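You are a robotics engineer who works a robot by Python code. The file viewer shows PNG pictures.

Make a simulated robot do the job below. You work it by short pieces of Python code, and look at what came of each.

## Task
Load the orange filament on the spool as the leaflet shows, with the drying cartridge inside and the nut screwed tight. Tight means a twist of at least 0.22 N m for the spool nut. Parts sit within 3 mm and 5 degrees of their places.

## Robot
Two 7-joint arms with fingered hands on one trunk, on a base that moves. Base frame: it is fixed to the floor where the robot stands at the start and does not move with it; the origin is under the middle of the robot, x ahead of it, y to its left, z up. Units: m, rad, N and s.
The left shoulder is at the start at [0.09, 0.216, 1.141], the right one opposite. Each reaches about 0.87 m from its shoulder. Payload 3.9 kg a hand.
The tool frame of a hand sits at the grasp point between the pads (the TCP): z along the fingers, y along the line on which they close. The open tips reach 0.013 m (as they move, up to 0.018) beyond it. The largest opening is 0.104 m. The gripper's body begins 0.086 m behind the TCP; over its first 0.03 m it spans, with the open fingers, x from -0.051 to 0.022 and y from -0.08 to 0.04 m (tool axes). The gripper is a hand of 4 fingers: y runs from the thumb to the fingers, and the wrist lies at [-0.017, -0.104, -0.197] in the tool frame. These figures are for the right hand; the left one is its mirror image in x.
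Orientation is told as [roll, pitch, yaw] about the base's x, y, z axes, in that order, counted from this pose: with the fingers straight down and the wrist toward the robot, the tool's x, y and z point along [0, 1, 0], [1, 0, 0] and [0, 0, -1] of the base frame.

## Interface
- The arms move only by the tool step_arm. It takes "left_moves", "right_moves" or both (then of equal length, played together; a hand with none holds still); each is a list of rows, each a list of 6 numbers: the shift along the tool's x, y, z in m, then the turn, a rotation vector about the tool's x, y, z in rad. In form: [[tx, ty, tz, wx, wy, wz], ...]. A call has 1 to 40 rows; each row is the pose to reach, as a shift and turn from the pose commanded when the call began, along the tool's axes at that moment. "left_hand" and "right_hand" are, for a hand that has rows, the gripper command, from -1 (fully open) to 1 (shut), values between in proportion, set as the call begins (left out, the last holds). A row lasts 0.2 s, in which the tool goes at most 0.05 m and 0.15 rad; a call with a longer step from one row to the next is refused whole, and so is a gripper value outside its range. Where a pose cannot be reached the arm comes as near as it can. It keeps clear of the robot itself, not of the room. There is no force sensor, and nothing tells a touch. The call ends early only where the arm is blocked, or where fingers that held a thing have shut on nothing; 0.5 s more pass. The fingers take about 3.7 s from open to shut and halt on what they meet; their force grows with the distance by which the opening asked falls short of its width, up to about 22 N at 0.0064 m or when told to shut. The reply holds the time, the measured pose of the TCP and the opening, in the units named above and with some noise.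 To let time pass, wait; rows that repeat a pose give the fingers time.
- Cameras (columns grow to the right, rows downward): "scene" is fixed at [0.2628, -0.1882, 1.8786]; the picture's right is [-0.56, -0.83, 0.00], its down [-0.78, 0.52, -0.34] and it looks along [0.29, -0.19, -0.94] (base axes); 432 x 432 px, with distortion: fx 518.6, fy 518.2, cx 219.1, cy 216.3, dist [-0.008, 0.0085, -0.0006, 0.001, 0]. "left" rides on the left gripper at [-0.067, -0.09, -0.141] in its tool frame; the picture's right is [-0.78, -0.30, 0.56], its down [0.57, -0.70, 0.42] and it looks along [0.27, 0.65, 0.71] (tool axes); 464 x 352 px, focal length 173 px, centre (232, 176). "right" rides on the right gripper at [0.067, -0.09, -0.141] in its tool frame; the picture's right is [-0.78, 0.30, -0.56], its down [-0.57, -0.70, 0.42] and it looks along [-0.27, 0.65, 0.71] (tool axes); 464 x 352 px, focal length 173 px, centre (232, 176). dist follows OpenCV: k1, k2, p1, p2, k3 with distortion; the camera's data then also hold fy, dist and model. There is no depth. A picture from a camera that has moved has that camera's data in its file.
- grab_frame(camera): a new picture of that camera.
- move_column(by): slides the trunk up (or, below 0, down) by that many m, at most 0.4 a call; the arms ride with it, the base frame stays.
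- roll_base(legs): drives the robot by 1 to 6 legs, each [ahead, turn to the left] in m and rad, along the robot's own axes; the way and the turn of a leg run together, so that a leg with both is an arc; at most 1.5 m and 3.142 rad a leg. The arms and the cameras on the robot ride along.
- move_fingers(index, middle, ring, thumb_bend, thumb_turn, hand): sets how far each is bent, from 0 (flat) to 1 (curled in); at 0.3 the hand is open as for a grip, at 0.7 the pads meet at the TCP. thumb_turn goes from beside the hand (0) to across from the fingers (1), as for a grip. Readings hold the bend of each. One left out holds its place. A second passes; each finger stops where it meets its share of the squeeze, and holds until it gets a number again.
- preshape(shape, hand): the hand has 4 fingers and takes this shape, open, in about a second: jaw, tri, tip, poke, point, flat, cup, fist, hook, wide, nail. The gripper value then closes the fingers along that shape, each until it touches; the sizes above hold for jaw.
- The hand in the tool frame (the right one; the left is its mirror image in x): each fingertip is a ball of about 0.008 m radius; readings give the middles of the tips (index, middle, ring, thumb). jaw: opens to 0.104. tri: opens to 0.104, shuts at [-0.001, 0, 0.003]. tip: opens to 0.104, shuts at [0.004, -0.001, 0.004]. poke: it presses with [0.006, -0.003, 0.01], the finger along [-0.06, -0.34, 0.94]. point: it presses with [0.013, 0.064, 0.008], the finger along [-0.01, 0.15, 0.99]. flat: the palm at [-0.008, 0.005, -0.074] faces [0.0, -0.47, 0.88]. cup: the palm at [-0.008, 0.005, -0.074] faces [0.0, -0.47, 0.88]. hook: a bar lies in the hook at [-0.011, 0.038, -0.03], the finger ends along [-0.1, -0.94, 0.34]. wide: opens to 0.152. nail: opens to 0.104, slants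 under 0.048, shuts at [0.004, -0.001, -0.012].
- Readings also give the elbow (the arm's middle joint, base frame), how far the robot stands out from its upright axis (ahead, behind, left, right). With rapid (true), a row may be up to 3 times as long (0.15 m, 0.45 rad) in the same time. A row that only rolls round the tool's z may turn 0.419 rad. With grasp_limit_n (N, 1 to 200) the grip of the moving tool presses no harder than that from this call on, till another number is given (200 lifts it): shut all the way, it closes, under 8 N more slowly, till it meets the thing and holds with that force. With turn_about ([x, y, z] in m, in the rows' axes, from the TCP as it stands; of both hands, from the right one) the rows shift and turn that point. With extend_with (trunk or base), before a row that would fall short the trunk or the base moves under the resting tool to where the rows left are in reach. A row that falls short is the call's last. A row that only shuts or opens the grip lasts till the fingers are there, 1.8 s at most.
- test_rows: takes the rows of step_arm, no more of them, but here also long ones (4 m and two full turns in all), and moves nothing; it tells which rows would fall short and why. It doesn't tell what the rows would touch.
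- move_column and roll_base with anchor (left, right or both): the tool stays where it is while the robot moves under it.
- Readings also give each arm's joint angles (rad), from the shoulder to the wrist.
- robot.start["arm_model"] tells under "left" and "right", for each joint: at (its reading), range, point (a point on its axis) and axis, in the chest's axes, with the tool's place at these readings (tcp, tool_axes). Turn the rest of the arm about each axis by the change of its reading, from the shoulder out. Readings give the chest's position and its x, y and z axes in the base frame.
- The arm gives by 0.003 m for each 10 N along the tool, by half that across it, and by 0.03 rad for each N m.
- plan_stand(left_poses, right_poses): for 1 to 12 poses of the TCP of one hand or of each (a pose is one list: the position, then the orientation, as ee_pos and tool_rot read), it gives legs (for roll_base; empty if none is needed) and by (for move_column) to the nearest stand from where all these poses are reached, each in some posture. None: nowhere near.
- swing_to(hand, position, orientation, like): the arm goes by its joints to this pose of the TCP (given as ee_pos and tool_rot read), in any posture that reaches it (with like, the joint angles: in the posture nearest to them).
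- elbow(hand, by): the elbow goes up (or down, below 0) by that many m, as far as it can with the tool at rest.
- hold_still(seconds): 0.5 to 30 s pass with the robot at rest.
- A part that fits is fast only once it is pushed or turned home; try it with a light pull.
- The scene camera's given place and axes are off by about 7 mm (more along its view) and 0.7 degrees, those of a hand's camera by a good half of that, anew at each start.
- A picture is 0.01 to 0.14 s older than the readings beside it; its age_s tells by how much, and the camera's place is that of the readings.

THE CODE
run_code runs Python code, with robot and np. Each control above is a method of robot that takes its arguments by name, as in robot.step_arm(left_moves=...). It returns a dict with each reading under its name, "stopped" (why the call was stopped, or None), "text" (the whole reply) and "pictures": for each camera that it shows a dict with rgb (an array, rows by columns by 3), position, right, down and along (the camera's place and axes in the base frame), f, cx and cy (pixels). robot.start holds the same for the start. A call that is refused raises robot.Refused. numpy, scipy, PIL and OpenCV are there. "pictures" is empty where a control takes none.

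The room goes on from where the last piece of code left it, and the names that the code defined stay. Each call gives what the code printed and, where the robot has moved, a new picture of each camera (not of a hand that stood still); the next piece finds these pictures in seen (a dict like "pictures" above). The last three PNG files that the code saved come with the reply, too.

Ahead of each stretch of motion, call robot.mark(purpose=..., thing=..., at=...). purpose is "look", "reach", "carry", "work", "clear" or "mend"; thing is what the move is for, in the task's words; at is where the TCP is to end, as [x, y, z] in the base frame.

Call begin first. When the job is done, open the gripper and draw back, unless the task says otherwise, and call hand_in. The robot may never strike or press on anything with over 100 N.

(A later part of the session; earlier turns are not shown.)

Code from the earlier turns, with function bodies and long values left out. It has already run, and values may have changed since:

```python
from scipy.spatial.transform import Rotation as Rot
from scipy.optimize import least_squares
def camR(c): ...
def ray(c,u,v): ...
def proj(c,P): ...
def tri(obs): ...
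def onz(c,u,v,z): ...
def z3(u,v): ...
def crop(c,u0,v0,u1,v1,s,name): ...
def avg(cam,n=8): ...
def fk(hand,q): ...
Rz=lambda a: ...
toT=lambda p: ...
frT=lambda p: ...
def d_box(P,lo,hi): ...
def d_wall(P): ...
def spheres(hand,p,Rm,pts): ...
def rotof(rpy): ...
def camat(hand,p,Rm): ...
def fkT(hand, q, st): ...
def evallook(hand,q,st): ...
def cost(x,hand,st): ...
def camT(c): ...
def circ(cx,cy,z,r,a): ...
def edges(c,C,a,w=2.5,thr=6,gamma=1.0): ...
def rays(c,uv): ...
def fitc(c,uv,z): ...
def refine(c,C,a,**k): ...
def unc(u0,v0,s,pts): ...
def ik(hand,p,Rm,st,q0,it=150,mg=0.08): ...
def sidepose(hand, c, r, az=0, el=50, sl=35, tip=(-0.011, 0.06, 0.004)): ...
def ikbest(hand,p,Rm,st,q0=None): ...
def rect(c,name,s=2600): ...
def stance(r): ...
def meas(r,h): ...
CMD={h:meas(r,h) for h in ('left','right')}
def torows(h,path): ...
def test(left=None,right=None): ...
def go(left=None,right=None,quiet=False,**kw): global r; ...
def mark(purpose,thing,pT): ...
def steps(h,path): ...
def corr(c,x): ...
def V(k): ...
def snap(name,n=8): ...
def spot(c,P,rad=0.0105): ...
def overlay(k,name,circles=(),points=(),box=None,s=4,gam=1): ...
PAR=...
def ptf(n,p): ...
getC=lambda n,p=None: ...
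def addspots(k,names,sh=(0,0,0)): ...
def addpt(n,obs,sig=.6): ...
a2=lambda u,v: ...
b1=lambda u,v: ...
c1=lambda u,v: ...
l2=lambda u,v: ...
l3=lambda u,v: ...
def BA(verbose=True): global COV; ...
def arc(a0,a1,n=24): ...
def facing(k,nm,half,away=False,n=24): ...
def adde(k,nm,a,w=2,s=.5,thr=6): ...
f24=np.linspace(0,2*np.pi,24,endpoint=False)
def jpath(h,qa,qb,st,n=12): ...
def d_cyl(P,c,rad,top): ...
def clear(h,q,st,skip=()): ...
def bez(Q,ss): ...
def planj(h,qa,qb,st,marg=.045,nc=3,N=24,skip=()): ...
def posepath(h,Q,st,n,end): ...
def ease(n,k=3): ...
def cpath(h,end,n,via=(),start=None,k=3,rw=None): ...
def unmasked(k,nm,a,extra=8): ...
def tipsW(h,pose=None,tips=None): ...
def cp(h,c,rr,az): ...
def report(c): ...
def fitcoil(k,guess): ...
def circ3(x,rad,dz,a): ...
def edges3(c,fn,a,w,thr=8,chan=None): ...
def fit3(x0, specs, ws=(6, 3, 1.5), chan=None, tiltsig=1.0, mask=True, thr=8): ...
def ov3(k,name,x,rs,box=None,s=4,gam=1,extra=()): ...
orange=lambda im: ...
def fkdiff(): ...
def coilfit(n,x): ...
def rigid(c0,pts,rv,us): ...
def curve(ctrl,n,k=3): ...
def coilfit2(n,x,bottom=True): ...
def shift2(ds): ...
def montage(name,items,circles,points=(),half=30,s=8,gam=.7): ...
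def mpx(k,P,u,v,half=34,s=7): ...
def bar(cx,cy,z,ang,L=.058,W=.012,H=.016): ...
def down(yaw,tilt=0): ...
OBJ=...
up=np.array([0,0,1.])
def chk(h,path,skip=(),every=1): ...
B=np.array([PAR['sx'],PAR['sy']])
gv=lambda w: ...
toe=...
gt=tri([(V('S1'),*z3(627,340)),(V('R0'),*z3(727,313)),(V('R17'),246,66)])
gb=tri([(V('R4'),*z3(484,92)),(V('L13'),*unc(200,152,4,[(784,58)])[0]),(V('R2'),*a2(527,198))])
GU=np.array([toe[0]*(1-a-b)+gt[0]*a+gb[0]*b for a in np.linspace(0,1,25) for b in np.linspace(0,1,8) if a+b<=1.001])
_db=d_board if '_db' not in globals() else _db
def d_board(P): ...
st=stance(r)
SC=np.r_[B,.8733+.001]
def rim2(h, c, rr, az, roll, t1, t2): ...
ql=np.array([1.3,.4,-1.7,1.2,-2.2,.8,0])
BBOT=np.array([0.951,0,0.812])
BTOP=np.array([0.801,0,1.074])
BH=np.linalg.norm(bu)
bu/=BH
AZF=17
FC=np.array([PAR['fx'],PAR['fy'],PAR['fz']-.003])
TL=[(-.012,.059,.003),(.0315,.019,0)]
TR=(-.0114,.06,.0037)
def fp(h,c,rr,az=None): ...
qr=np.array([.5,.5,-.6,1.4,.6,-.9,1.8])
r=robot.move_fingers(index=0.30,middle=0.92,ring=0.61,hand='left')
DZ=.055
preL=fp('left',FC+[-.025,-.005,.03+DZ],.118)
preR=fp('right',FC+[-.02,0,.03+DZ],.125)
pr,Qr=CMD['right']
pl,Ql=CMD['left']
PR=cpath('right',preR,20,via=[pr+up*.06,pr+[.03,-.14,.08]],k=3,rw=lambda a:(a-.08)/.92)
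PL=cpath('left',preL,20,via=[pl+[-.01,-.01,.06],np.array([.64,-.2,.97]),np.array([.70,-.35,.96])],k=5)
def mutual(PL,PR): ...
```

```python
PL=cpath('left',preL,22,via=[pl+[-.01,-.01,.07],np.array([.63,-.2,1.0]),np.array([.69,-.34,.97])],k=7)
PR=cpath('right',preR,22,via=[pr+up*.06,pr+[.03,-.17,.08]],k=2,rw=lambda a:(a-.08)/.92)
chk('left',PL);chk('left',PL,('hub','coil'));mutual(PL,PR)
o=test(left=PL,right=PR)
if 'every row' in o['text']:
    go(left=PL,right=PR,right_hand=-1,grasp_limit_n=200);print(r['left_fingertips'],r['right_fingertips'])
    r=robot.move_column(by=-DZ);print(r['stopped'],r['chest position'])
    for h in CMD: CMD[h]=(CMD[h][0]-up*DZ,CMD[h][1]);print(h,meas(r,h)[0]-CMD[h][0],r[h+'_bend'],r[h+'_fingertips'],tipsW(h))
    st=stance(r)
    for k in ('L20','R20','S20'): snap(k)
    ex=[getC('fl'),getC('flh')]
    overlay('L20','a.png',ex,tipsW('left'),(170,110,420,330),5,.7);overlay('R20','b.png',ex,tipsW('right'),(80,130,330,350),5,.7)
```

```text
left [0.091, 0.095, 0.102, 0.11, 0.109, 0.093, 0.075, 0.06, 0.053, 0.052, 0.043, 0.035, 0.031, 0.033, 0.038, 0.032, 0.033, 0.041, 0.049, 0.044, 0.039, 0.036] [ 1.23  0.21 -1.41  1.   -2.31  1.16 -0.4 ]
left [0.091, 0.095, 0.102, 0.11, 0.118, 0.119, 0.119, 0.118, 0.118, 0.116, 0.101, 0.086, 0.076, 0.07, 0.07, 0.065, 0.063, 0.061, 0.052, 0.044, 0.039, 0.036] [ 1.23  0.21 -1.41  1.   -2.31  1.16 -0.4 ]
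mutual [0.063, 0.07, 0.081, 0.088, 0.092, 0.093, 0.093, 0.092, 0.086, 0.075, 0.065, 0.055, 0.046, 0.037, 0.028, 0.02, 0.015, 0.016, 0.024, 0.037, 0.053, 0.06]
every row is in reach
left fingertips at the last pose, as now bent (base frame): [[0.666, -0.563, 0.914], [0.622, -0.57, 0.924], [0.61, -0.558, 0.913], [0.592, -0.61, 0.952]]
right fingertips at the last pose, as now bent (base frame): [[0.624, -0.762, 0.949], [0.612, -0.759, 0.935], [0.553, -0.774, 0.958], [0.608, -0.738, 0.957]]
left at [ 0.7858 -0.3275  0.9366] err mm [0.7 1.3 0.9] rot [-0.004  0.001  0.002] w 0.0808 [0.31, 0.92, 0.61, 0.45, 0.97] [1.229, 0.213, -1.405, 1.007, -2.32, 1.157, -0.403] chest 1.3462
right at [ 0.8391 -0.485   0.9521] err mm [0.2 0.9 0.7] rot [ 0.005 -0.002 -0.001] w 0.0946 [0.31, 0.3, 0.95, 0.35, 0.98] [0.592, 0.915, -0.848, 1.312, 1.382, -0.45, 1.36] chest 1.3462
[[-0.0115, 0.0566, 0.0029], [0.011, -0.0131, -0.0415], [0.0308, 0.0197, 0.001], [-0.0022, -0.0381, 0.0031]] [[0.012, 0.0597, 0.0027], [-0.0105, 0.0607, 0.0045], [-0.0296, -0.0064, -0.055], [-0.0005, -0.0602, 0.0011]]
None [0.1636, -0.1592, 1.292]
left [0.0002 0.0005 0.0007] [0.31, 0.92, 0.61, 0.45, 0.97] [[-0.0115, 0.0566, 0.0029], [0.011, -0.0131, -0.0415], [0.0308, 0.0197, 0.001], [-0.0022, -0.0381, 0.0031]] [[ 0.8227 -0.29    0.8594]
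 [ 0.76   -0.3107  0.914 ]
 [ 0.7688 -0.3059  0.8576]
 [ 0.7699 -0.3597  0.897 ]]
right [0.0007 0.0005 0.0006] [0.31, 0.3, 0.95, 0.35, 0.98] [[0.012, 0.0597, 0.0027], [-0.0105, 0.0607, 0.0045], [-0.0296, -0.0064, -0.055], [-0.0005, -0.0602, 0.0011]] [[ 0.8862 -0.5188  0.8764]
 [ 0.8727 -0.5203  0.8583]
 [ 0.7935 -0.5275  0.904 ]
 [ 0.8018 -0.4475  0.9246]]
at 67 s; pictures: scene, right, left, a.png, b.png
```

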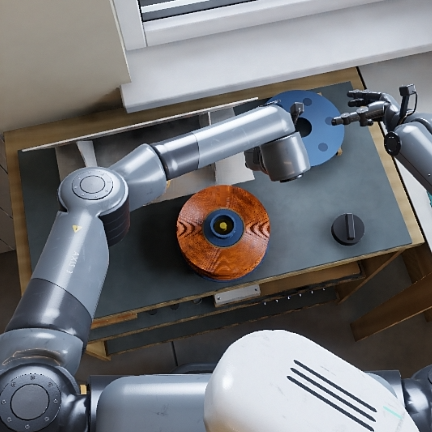

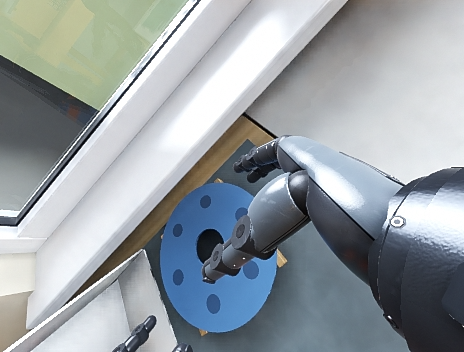

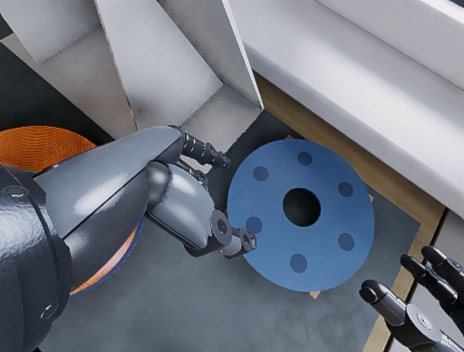

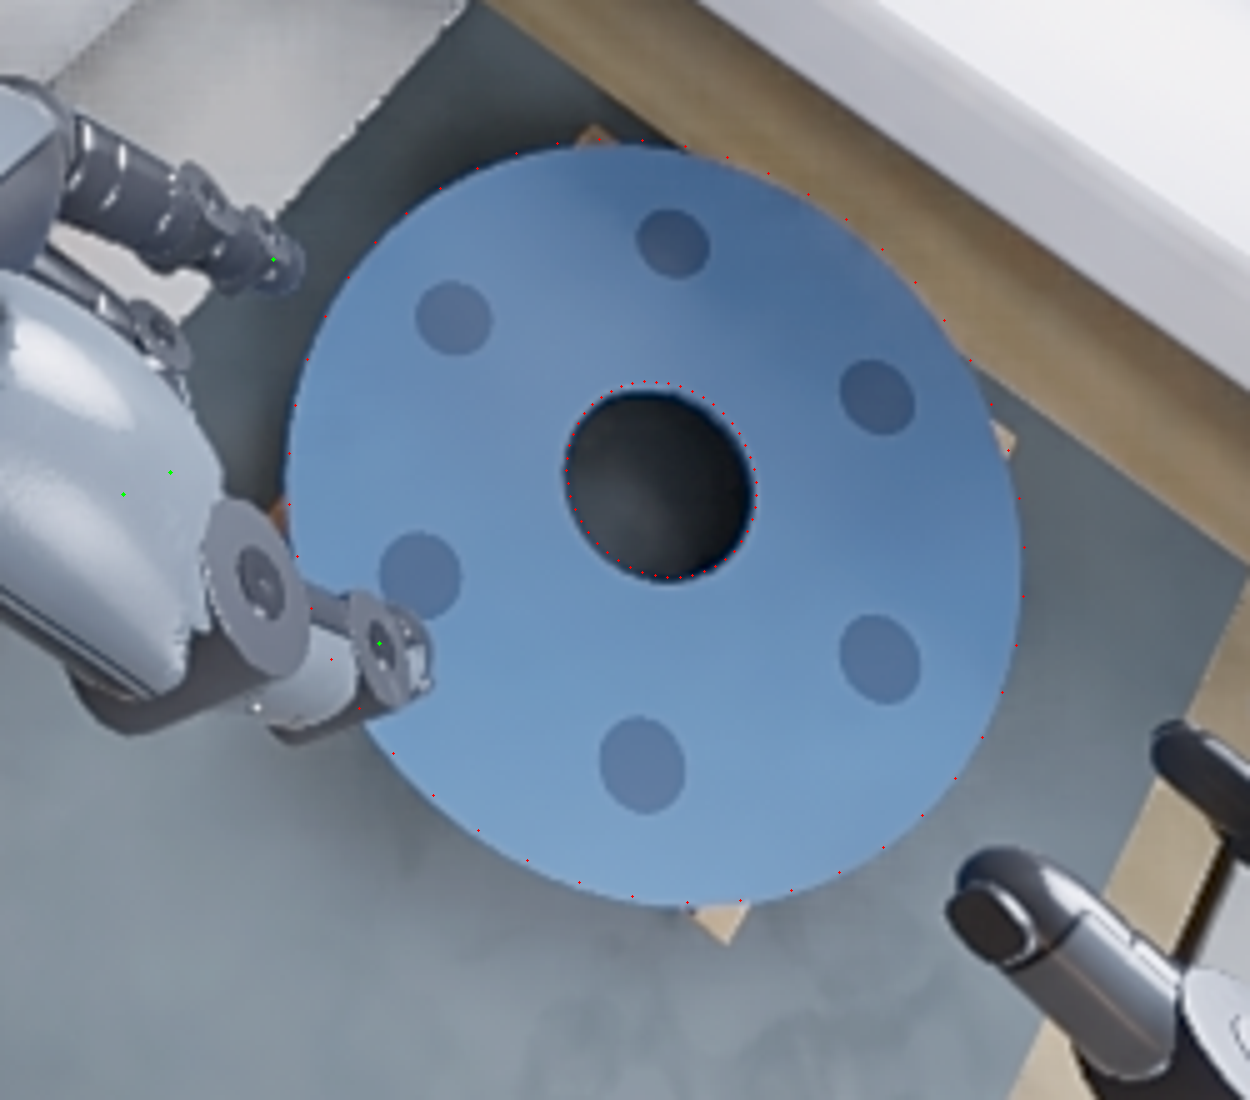

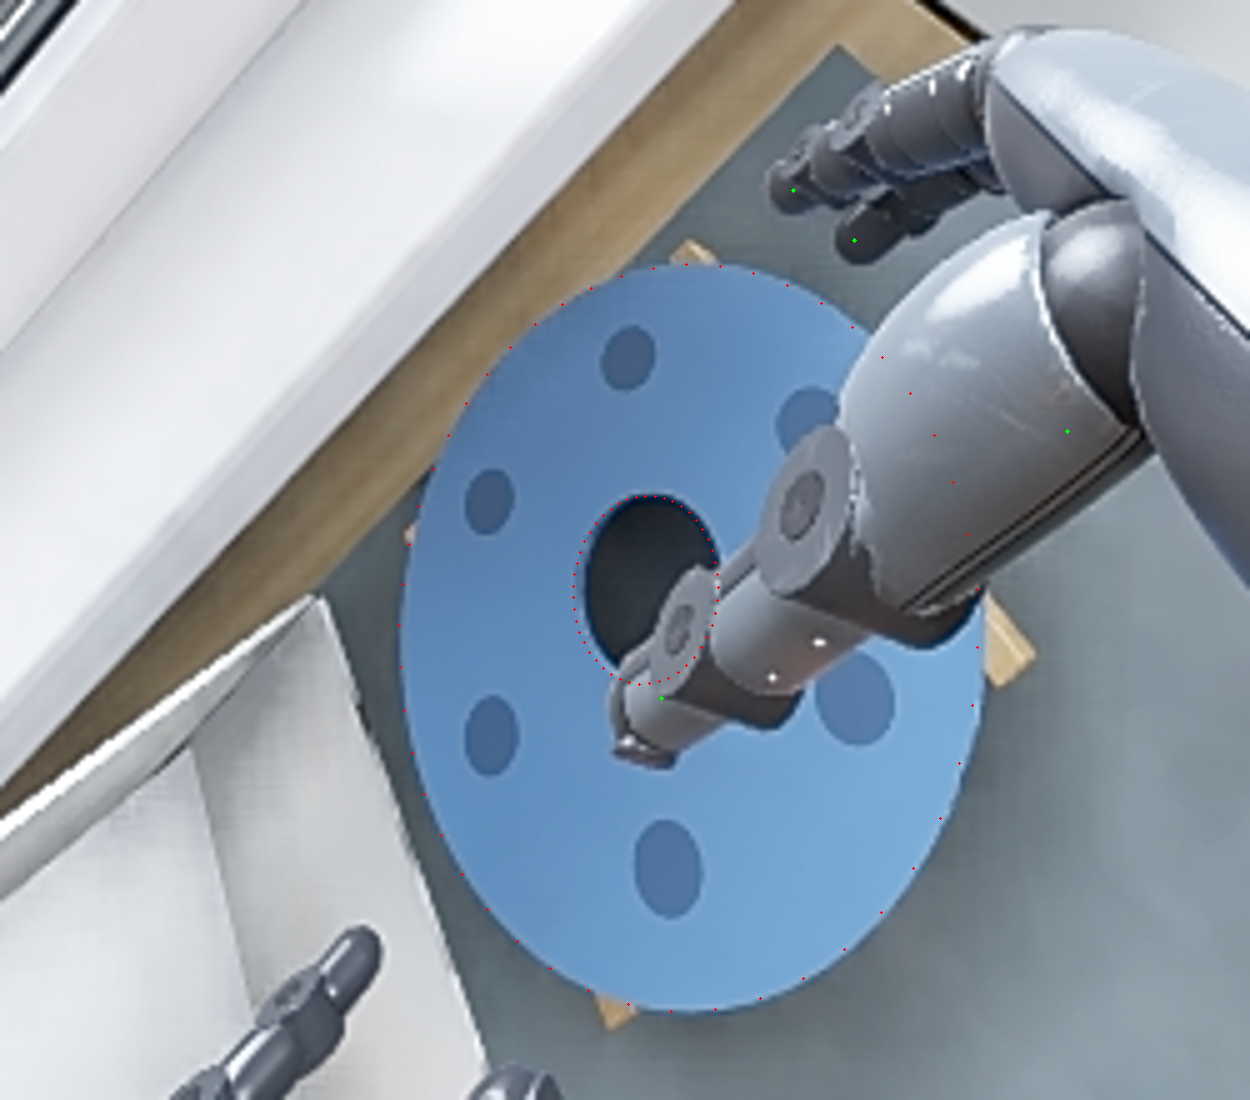

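```python
addspots('L20','f0 f1 f2 f4 f5');addspots('R20','f0 f1 f2 f3');adde('L20','fl',unmasked('L20','fl',f24),2,s=.8)
BA(False)
TL=[r['left_fingertips'][0],r['left_fingertips'][2]];TR=np.array([-.011,.0604,.004])
FC=np.array([PAR['fx'],PAR['fy'],PAR['fz']-.0035])
print([onz(V('R20'),*p,PAR['fz']-.004) for p in unc(80,130,5,[(611,1031),(640,1010),(690,240),(403,535),(1039,659)])])
PP={h:cpath(h,fp(h,FC,.110),7,via=[fp(h,FC+[0,0,.012],.120)[0]],k=2)+[fp(h,FC,x) for x in (.107,.1045,.1025)] for h in CMD}
for h in PP:
    for P in PP[h]:
        T=tipsW(h,P)[[0,2] if h=='left' else [1]];print(h,np.hypot(*(T-FC)[:,:2].T),T[:,2],T[:,1])
chk('left',PP['left']);o=test(**{h:PP[h]+[fp(h,c,.1025) for c in (FC+[-.03,0,.04],FC+[-.12,.06,.075],SC+up*.03,SC)] for h in PP})
```

```text
bx=0.6453(0.4) by=-0.1736(0.2) bz=0.8139(0.6) ba=-0.5140(1.5) sr=0.0700(0.1) fx=0.8543(0.4) fy=-0.4018(0.3) fz=0.8301(0.5) fa=-0.5149(1.2) R=0.1000(0.1) zt=0.8092(0.6) fh=0.0260(0.1) nz=0.8880(0.6) rb=0.0210(0.1) cx=0.6405(0.4) cy=0.1043(0.3) cz=0.8674(0.7) cri=0.0404(0.2) cro=0.0952(0.2) hr=0.0400(0.1) hz=0.8726(0.6) nr=0.0250(1000.0) kx=0.6963(0.4) ky=-0.3120(0.3) kz=0.8654(0.6) kr=0.0198(0.1) kz2=0.8813(0.6) kr2=0.0068(0.1) ux=0.5980(0.4) uy=-0.4351(0.4) uz=0.8279(0.7) ur=0.0334(0.1) sx=0.6448(0.4) sy=-0.1722(0.3)
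{'S': array([ 0.0025, -0.0003,  0.0089,  0.0026, -0.0011,  0.0023]), 'L': array([ 0.0026,  0.0033,  0.0024,  0.0091, -0.0047, -0.0022]), 'R': array([-0.0017,  0.0005, -0.0061, -0.01  ,  0.0019,  0.0018])}
{'S1': 0.21, 'R0': 0.26, 'R1': 0.23, 'R2': 0.26, 'L1': 0.26, 'L2': 0.3, 'L0': 0.31, 'L3': 0.46, 'R4': 0.24, 'L4': 0.41, 'R9': 0.29, 'L9': 0.07, 'R5': 0.56, 'R7': 0.31, 'R12': 0.3, 'R11': 0.07, 'L11': 0.05, 'L12': 0.33, 'R13': 0.51, 'L13': 0.1, 'L20': 0.34, 'R20': 0.12, 'S13': 0.1}
[]
[array([ 0.7733, -0.3284,  0.8261]), array([ 0.7726, -0.3391,  0.8261]), array([ 0.934 , -0.4771,  0.8261]), array([ 0.9331, -0.3256,  0.8261]), array([ 0.7735, -0.4811,  0.8261])]
left [0.116  0.1271] [0.8565 0.855 ] [-0.2895 -0.3055]
left [0.1162 0.1247] [0.8518 0.8506] [-0.288 -0.304]
left [0.1163 0.1222] [0.8469 0.8459] [-0.2869 -0.303 ]
left [0.116  0.1195] [0.8415 0.8408] [-0.2865 -0.3027]
left [0.1148 0.1163] [0.8357 0.8353] [-0.2873 -0.3036]
left [0.1121 0.1123] [0.8296 0.8294] [-0.2898 -0.3062]
left [0.11 0.11] [0.8266 0.8266] [-0.2918 -0.3083]
left [0.107 0.107] [0.8266 0.8266] [-0.2948 -0.3112]
left [0.1045 0.1045] [0.8266 0.8266] [-0.2973 -0.3137]
left [0.1025 0.1025] [0.8266 0.8266] [-0.2993 -0.3157]
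right [0.1202] [0.8554] [-0.5203]
right [0.1196] [0.8506] [-0.5189]
right [0.1187] [0.8455] [-0.5171]
right [0.1172] [0.8401] [-0.5149]
right [0.1151] [0.8346] [-0.5121]
right [0.1119] [0.8292] [-0.5086]
right [0.11] [0.8266] [-0.5067]
right [0.107] [0.8266] [-0.5038]
right [0.1045] [0.8266] [-0.5014]
right [0.1025] [0.8266] [-0.4995]
left [0.029, 0.031, 0.031, 0.029, 0.029, 0.03, 0.032, 0.035, 0.037, 0.039] [ 1.2   0.07 -1.36  0.67 -2.29  1.03 -0.57]
every row is in reach
left fingertips at the last pose, as now bent (base frame): [[0.576, -0.293, 0.874], [0.512, -0.29, 0.931], [0.52, -0.289, 0.874], [0.504, -0.34, 0.914]]
right fingertips at the last pose, as now bent (base frame): [[0.548, -0.494, 0.893], [0.534, -0.491, 0.875], [0.459, -0.469, 0.92], [0.495, -0.398, 0.942]]
at 69 s; pictures: scene
```

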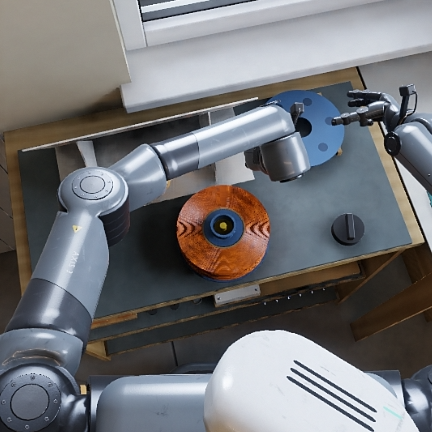

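```python
def rep2(c):
    for h in CMD:
        T=tipsW(h)[[0,2] if h=='left' else [1]];print(h,'rad',np.hypot(*(T-c)[:,:2].T),'dz',T[:,2]-c[2],r[h+'_fingertips'][:3])
def flfit(n,x,w=(4,2,1.5),useS=False):
    for k in 'LRS': snap(k+n,4)
    sp=[('L'+n,.1,0,120,True),('R'+n,.1,0,110,True),('L'+n,.026,0,100,False),('R'+n,.026,0,100,False)]+([('S'+n,.1,0,90,True),('S'+n,.026,0,90,False)] if useS else [])
    return fit3(x,sp,ws=w,thr=5)
go(**PP);rep2(FC)
xf=flfit('21',[*FC[:2],PAR['fz'],0,0]);FS=[(.1,0),(.026,0)]
ov3('L21','a.png',xf,FS,(170,110,420,345),4,.7);ov3('R21','b.png',xf,FS,(80,120,330,352),4,.7)
```

```text
left at [ 0.8169 -0.3355  0.8505] err mm [0.8 2.3 0.5] rot [-0.002 -0.003  0.003] w 0.085 [0.28, 0.92, 0.6, 0.45, 0.97] [1.201, 0.079, -1.367, 0.691, -2.288, 1.028, -0.559] chest 1.292
right at [ 0.8512 -0.4654  0.8665] err mm [-0.7 -0.8  1.3] rot [-0.004 -0.004 -0.004] w 0.0947 [0.31, 0.29, 0.95, 0.35, 0.98] [0.616, 0.808, -0.885, 1.203, 1.339, -0.408, 1.354] chest 1.292
left rad [0.1088 0.1039] dz [0.0001 0.0004] [[-0.0131, 0.0613, 0.0016], [0.011, -0.0131, -0.0415], [0.0308, 0.0197, 0.001]]
right rad [0.105] dz [0.0005] [[0.012, 0.0597, 0.0027], [-0.0115, 0.0622, 0.0036], [-0.0296, -0.0064, -0.055]]
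fit [ 0.8554 -0.4009  0.83  ] tilt deg [ 0.1 -0.2] med px 0.13 n [46, 41, 40, 14]
at 74 s; pictures: scene, right, left, a.png, b.png
```

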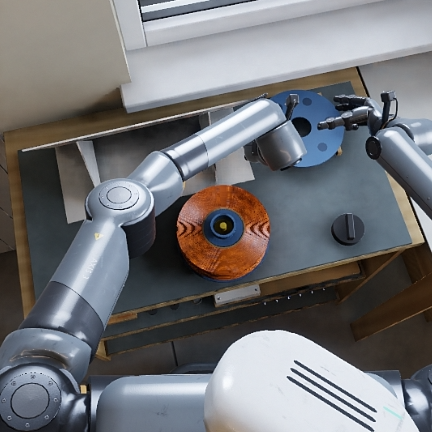

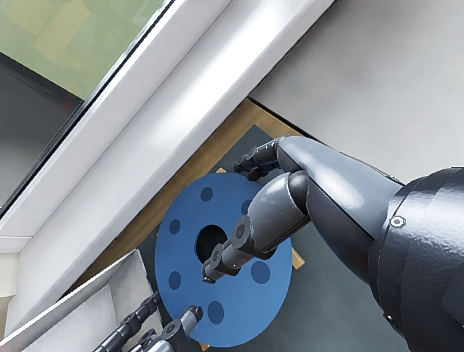

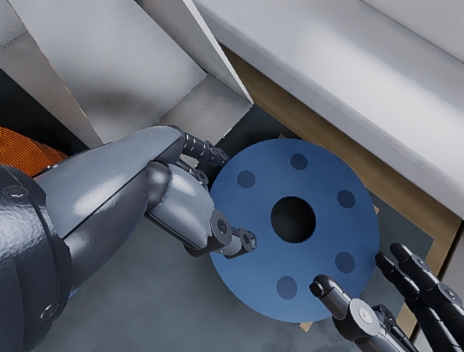

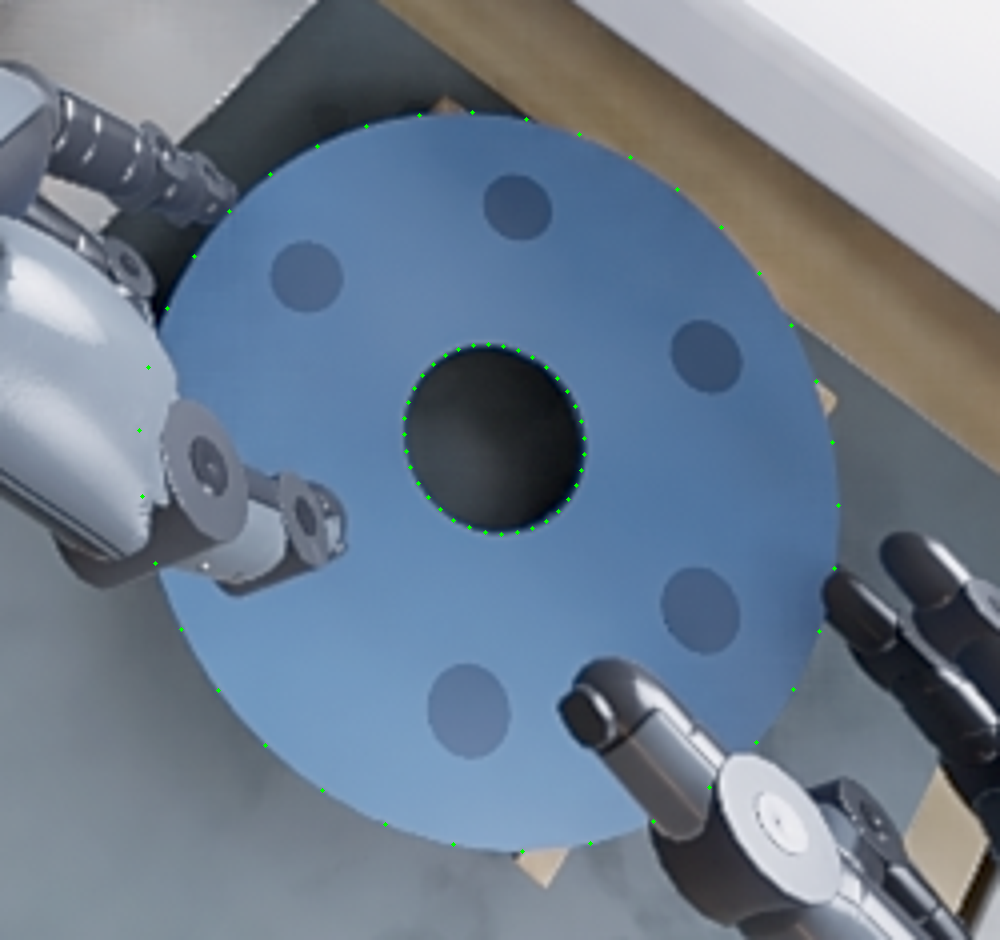

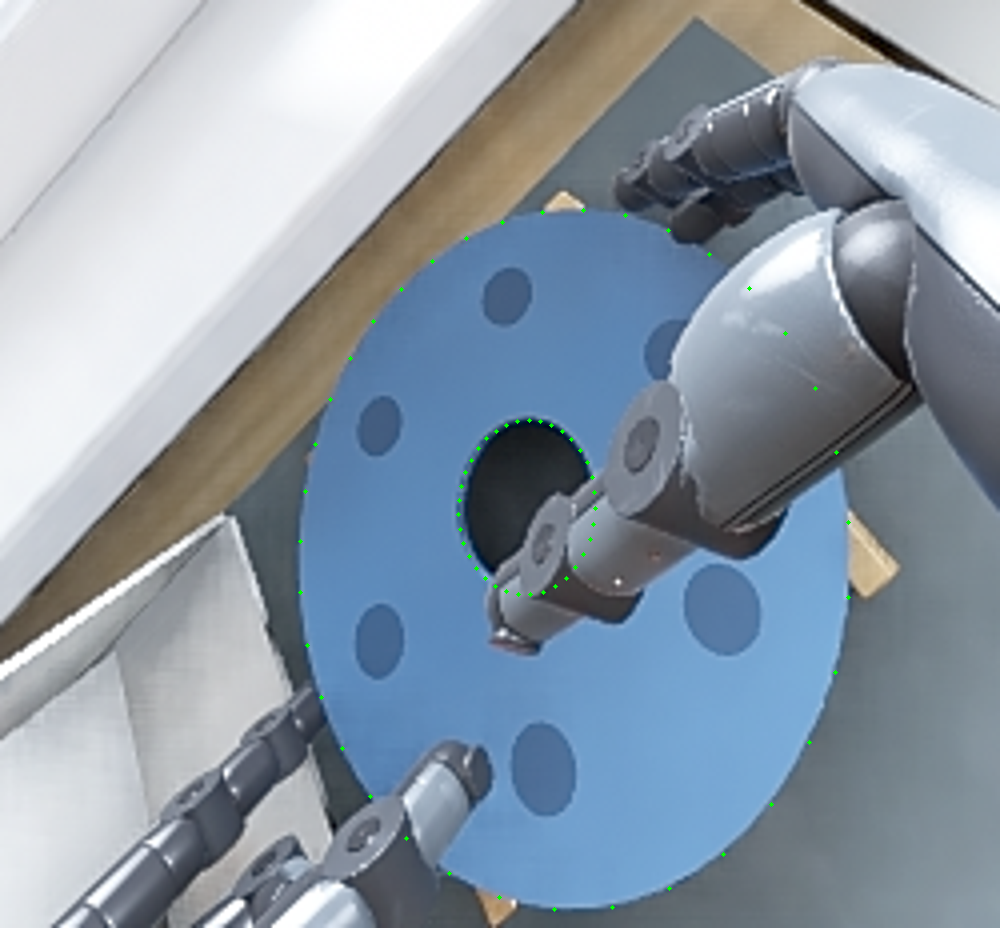

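```python
RF=.1003
mark('carry','spool lid disc',fp('left',SC,RF)[0])
PP={h:[fp(h,FC+[-z*.3,0,z],RF) for z in (0,.003,.008,.014)] for h in CMD}
go(**PP);rep2(FC+[-.0042,0,.014])
xf=flfit('22',xf+[-.004,0,.014,0,0])
ov3('L22','a.png',xf,FS,(170,110,420,345),4,.7);ov3('R22','b.png',xf,FS,(80,120,330,352),4,.7)
```

```text
left at [ 0.8141 -0.3361  0.8635] err mm [ 1.6  3.8 -0.5] rot [0.006 0.001 0.009] w 0.0811 [0.31, 0.92, 0.61, 0.45, 0.97] [1.218, 0.099, -1.367, 0.74, -2.279, 1.07, -0.536] chest 1.292
right at [ 0.8462 -0.4653  0.8789] err mm [-0.8 -2.9 -0.3] rot [-0.005 -0.    -0.009] w 0.0947 [0.31, 0.29, 0.95, 0.35, 0.98] [0.595, 0.85, -0.876, 1.281, 1.262, -0.419, 1.449] chest 1.292
left rad [0.1046 0.1049] dz [-0.0002  0.0008] [[-0.0124, 0.057, 0.003], [0.011, -0.0131, -0.0415], [0.031, 0.021, -0.0013]]
right rad [0.1048] dz [-0.0012] [[0.012, 0.0597, 0.0027], [-0.0115, 0.0622, 0.0036], [-0.0296, -0.0064, -0.055]]
fit [ 0.8503 -0.4026  0.8423] tilt deg [-0.  -1.2] med px 0.11 n [43, 39, 40, 14]
at 75 s; pictures: scene, right, left, a.png, b.png
```

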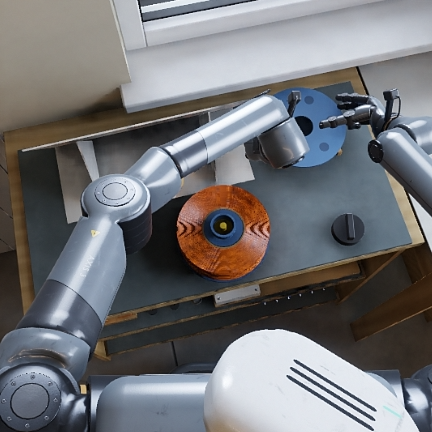

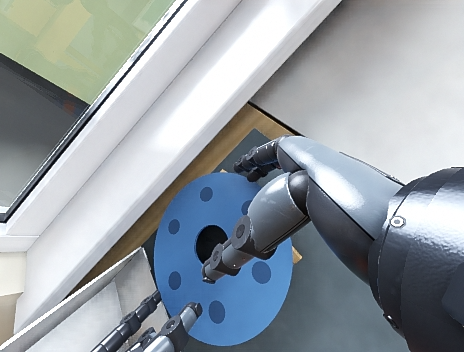

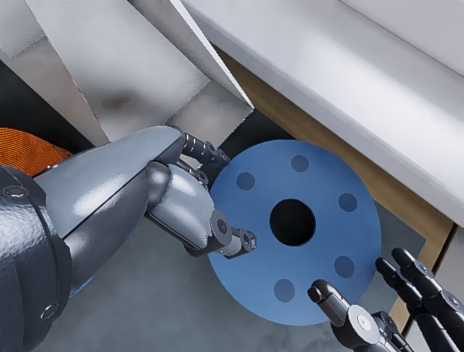

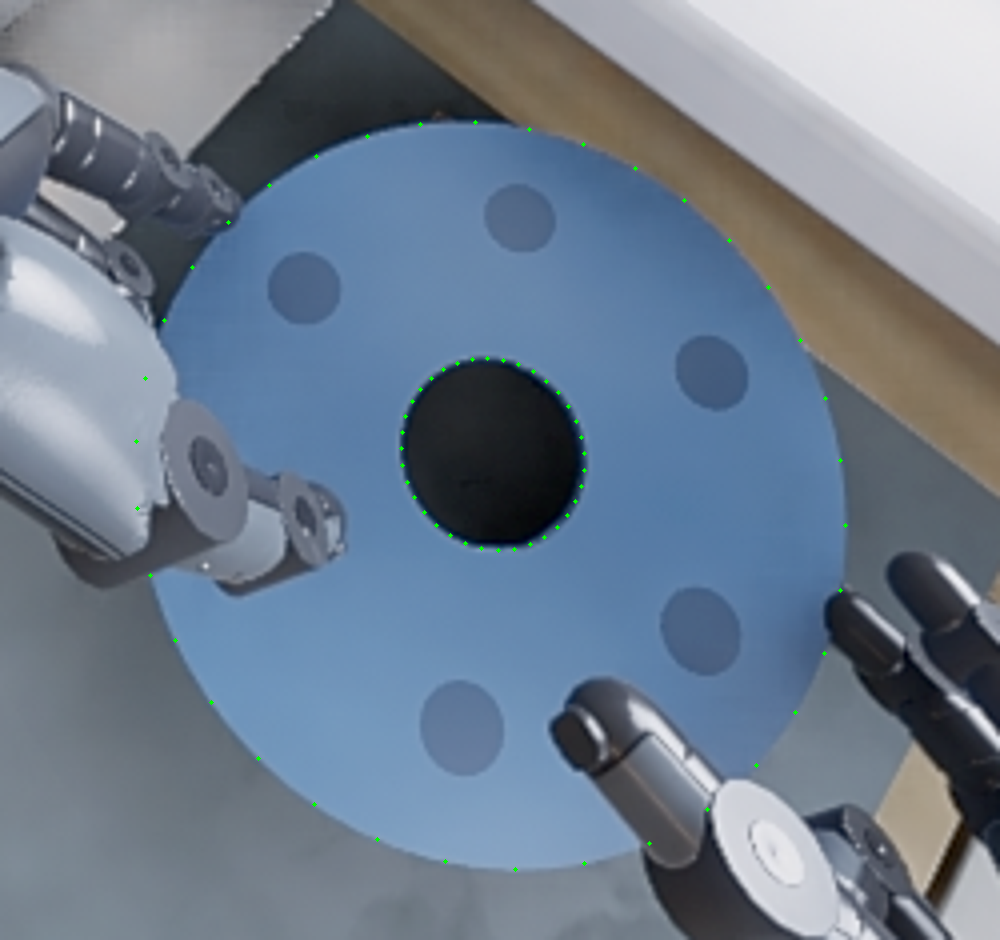

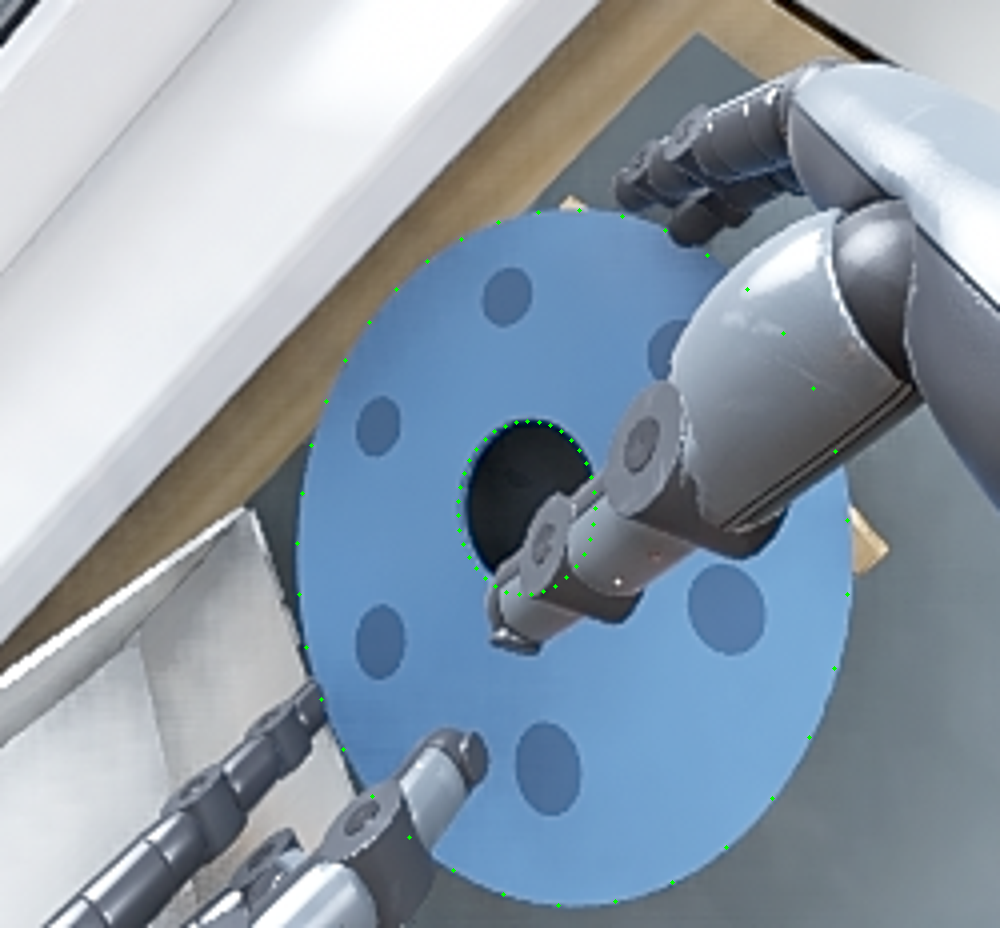

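```python
B=np.array([PAR['sx'],PAR['sy']]);c0=xf[:3].copy()
pts,us=curve([c0,np.array([.83,-.402,.91]),np.array([.76,-.38,.925]),np.array([.66,-.26,.918]),np.r_[B,.92],np.r_[B,.899]],28,6)
PP=rigid(c0,pts,[-xf[3],-xf[4]*.8,0],us)
for c,P in list(zip(pts,PP['left']))[::2]:
    T=tipsW('left',P)[[0,2]];print(c,np.hypot(*(c[:2]-B)).round(3),np.hypot(*(T[:,:2]-B).T),T[:,2].min().round(3),(np.linalg.norm(GU[abs(GU[:,2]-c[2])<.02,:2]-c[:2],axis=1).min()-.1).round(3))
chk('left',PP['left'],('coil','hub'));o=test(**PP)
if 'every row' in o['text']:
    go(**PP);rep2(pts[-1]-up*.003)
    xf=flfit('23',[*B,.899,0,0]);print(xf[:2]-B)
    ex=[getC('neck2'),getC('bore2')]
    montage('a.png',[(k,[*B,.89]) for k in ('L23','R23','S23')],ex,circ3(xf,.026,0,f24),half=34,s=7,gam=.6)
```

```text
[ 0.8495 -0.4026  0.8448] 0.308 [0.2417 0.207 ] 0.843 0.117
[ 0.8447 -0.402   0.8566] 0.305 [0.2373 0.2031] 0.855 0.116
[ 0.8319 -0.3983  0.8753] 0.293 [0.2245 0.1915] 0.874 0.112
[ 0.8096 -0.3873  0.8931] 0.271 [0.1999 0.1684] 0.891 0.101
[ 0.7858 -0.3711  0.9038] 0.244 [0.1711 0.1409] 0.902 0.085
[ 0.7628 -0.3519  0.9103] 0.215 [0.1413 0.1117] 0.909 0.068
[ 0.7411 -0.3305  0.9142] 0.185 [0.1115 0.0821] 0.913 0.054
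[ 0.7208 -0.3075  0.9163] 0.155 [0.0828 0.0524] 0.915 0.042
[ 0.7019 -0.2832  0.9172] 0.125 [0.0574 0.024 ] 0.916 0.034
[ 0.6846 -0.2578  0.9171] 0.094 [0.0423 0.0155] 0.916 0.031
[ 0.6691 -0.2313  0.9159] 0.064 [0.0483 0.0418] 0.914 0.033
[ 0.6557 -0.2038  0.9131] 0.033 [0.0703 0.0711] 0.912 0.04
[ 0.6477 -0.1827  0.9084] 0.011 [0.0906 0.0928] 0.907 0.044
[ 0.6449 -0.1727  0.9015] 0.001 [0.1006 0.1027] 0.9 0.045
left [0.039, 0.039, 0.038, 0.037, 0.036, 0.037, 0.04, 0.045, 0.045, 0.044, 0.045, 0.05, 0.053, 0.057, 0.063, 0.071, 0.08, 0.09, 0.102, 0.109, 0.1, 0.092, 0.085, 0.08, 0.077, 0.076, 0.075, 0.075] [ 1.14  0.98 -1.56  2.24 -2.45  1.37  0.06]
every row is in reach
left fingertips at the last pose, as now bent (base frame): [[0.577, -0.294, 0.897], [0.513, -0.292, 0.955], [0.518, -0.291, 0.9], [0.505, -0.342, 0.938]]
right fingertips at the last pose, as now bent (base frame): [[0.549, -0.491, 0.915], [0.535, -0.489, 0.897], [0.46, -0.466, 0.944], [0.497, -0.396, 0.965]]
left at [ 0.6053 -0.1067  0.9204] err mm [-2.1  2.8 -0.9] rot [ 0.01   0.002 -0.004] w 0.0826 [0.3, 0.92, 0.64, 0.45, 0.97] [1.133, 0.983, -1.559, 2.251, -2.447, 1.382, 0.051] chest 1.2914
right at [ 0.6436 -0.2357  0.9367] err mm [ 1.4 -3.7  0.8] rot [-0.014 -0.002 -0.004] w 0.0945 [0.31, 0.3, 0.95, 0.35, 0.98] [-0.073, 0.773, -0.799, 2.238, 0.033, -0.843, 2.267] chest 1.2914
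left rad [0.1053 0.1046] dz [-0.0001  0.003 ] [[-0.0118, 0.0584, 0.003], [0.011, -0.0131, -0.0415], [0.0313, 0.0171, 0.0004]]
right rad [0.1026] dz [0.0021] [[0.012, 0.0597, 0.0027], [-0.0114, 0.0591, 0.0045], [-0.0296, -0.0064, -0.055]]
fit [ 0.6432 -0.1731  0.8954] tilt deg [-2.   5.2] med px 0.35 n [8, 17, 40, 3]
[-0.0017 -0.0009]
at 84 s; pictures: scene, right, left, a.png
```

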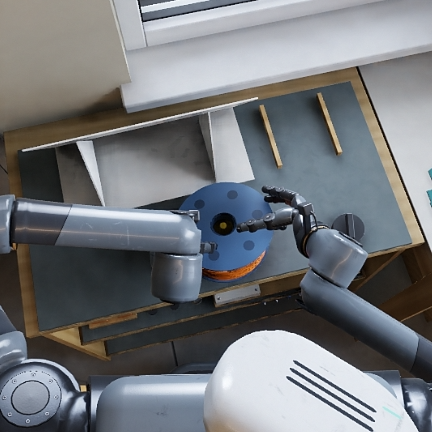

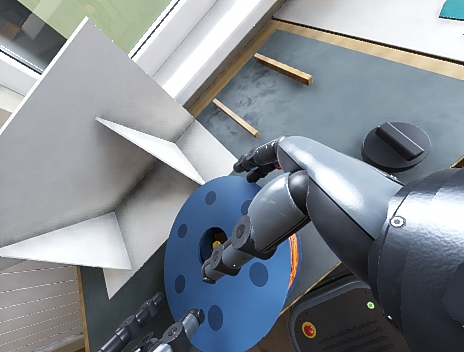

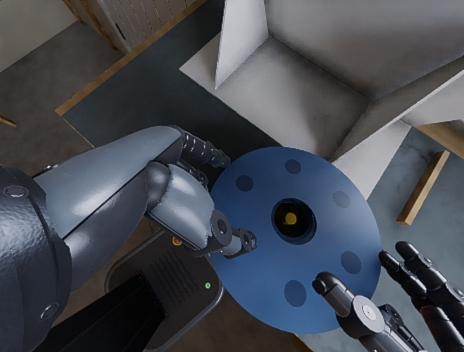

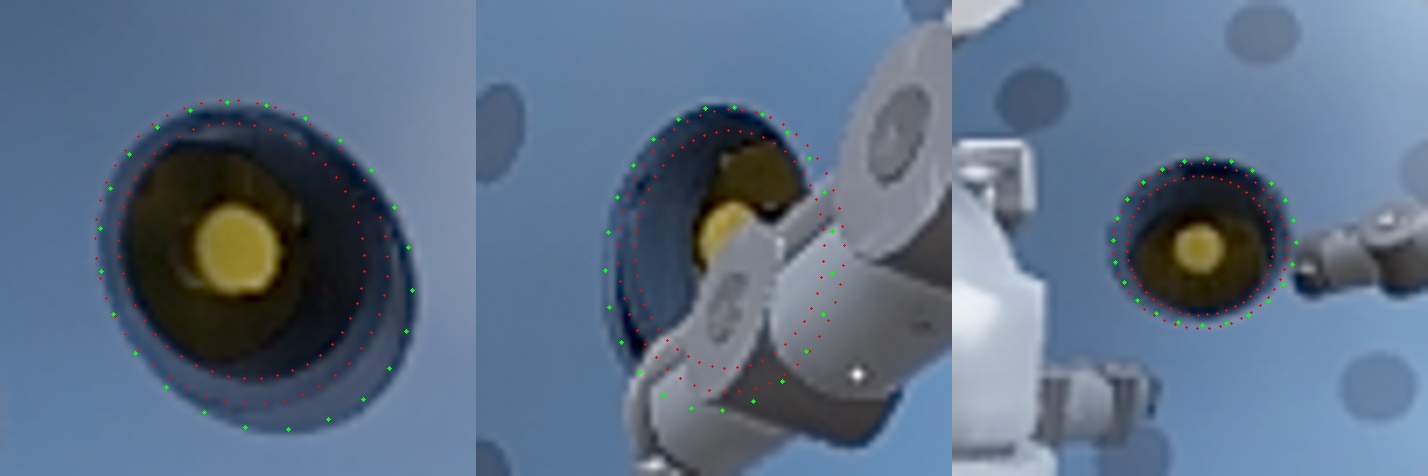

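```python
def spots3(y): return circ3(y[:5],.07,0,y[5]+np.arange(6)*np.pi/3)
def fitspots(y,obs):
    def f(y):
        S6=spots3(y);return np.concatenate([proj(V(k),S6[i])[0]-uv for k,i,uv in obs])
    o=least_squares(f,y,loss='soft_l1',f_scale=.5,x_scale=[.001]*3+[.01]*3);print(o.x[:3],np.degrees(o.x[3:]).round(2),'rms',np.sqrt(np.mean(o.fun**2)).round(2),len(obs));return o.x
obs=[('L23',0,(341,199)),('L23',1,(293,166)),('L23',2,(244,183)),('L23',4,(295,293)),('L23',5,(351,262)),('R23',0,(210,197)),('R23',1,(182,230)),('R23',2,(180,284)),('R23',3,(215,317)),('R23',4,(259,274))]
yf=fitspots(np.r_[xf,PAR['fa']],[(k,i,np.array(uv)) for k,i,uv in obs])
def autospots(y,n,ids=(('L',(0,1,2,4,5)),('R',(0,1,2,3,4)),('S',(0,1))),ws=(3,2,1.2)):
    obs=[]
    for k,I in ids:
        c=V(k+n)
        for i in I:
            P=spots3(y)[i];sh=np.zeros(2);ok=True
            for w in ws:
                c2=dict(c,cx=c['cx']+sh[0],cy=c['cy']+sh[1]);fn=lambda a:circ3(np.r_[P,y[3:5]],.0102,0,a);e=edges3(c2,fn,f24,w,thr=2.5)
                if len(e)<12: ok=False;break
                d=((e[:,1:3]-proj(c2,fn(e[:,0])))*e[:,3:]).sum(1);sh+=least_squares(lambda s:e[:,3:]@s[:2]+s[2]-d,np.zeros(3),loss='soft_l1',f_scale=.3).x[:2]
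            if ok: obs.append((k+n,i,proj(c,P)[0]+sh))
    return fitspots(y,obs)
yf=autospots(yf,'23');xf=yf[:5];print(xf[:2]-B)
nf=Rot.from_rotvec([xf[3],xf[4],0]).apply(up)
for h in CMD:
    T=tipsW(h)-xf[:3];print(h,'above top',T@nf,'rad',np.linalg.norm(T-np.outer(T@nf,nf),axis=1))
ov3('L23','a.png',xf,FS,(170,110,420,352),4,.6);ov3('R23','b.png',xf,FS,(80,120,330,352),5,.6);ov3('S23','c.png',xf,FS,(150,160,320,300),6,.6)
```

```text
[ 0.6429 -0.1729  0.898 ] [ -4.77  10.8  -27.79] rms 0.36 10
[ 0.6431 -0.1725  0.898 ] [ -4.68  11.31 -27.95] rms 0.28 12
[-0.0017 -0.0003]
left above top [ 0.0064  0.0496 -0.0032  0.0302] rad [0.1055 0.1068 0.1038 0.067 ]
right above top [ 0.0187 -0.0017  0.0285  0.0556] rad [0.1076 0.1028 0.1205 0.0572]
at 84 s; pictures: a.png, b.png, c.png
```

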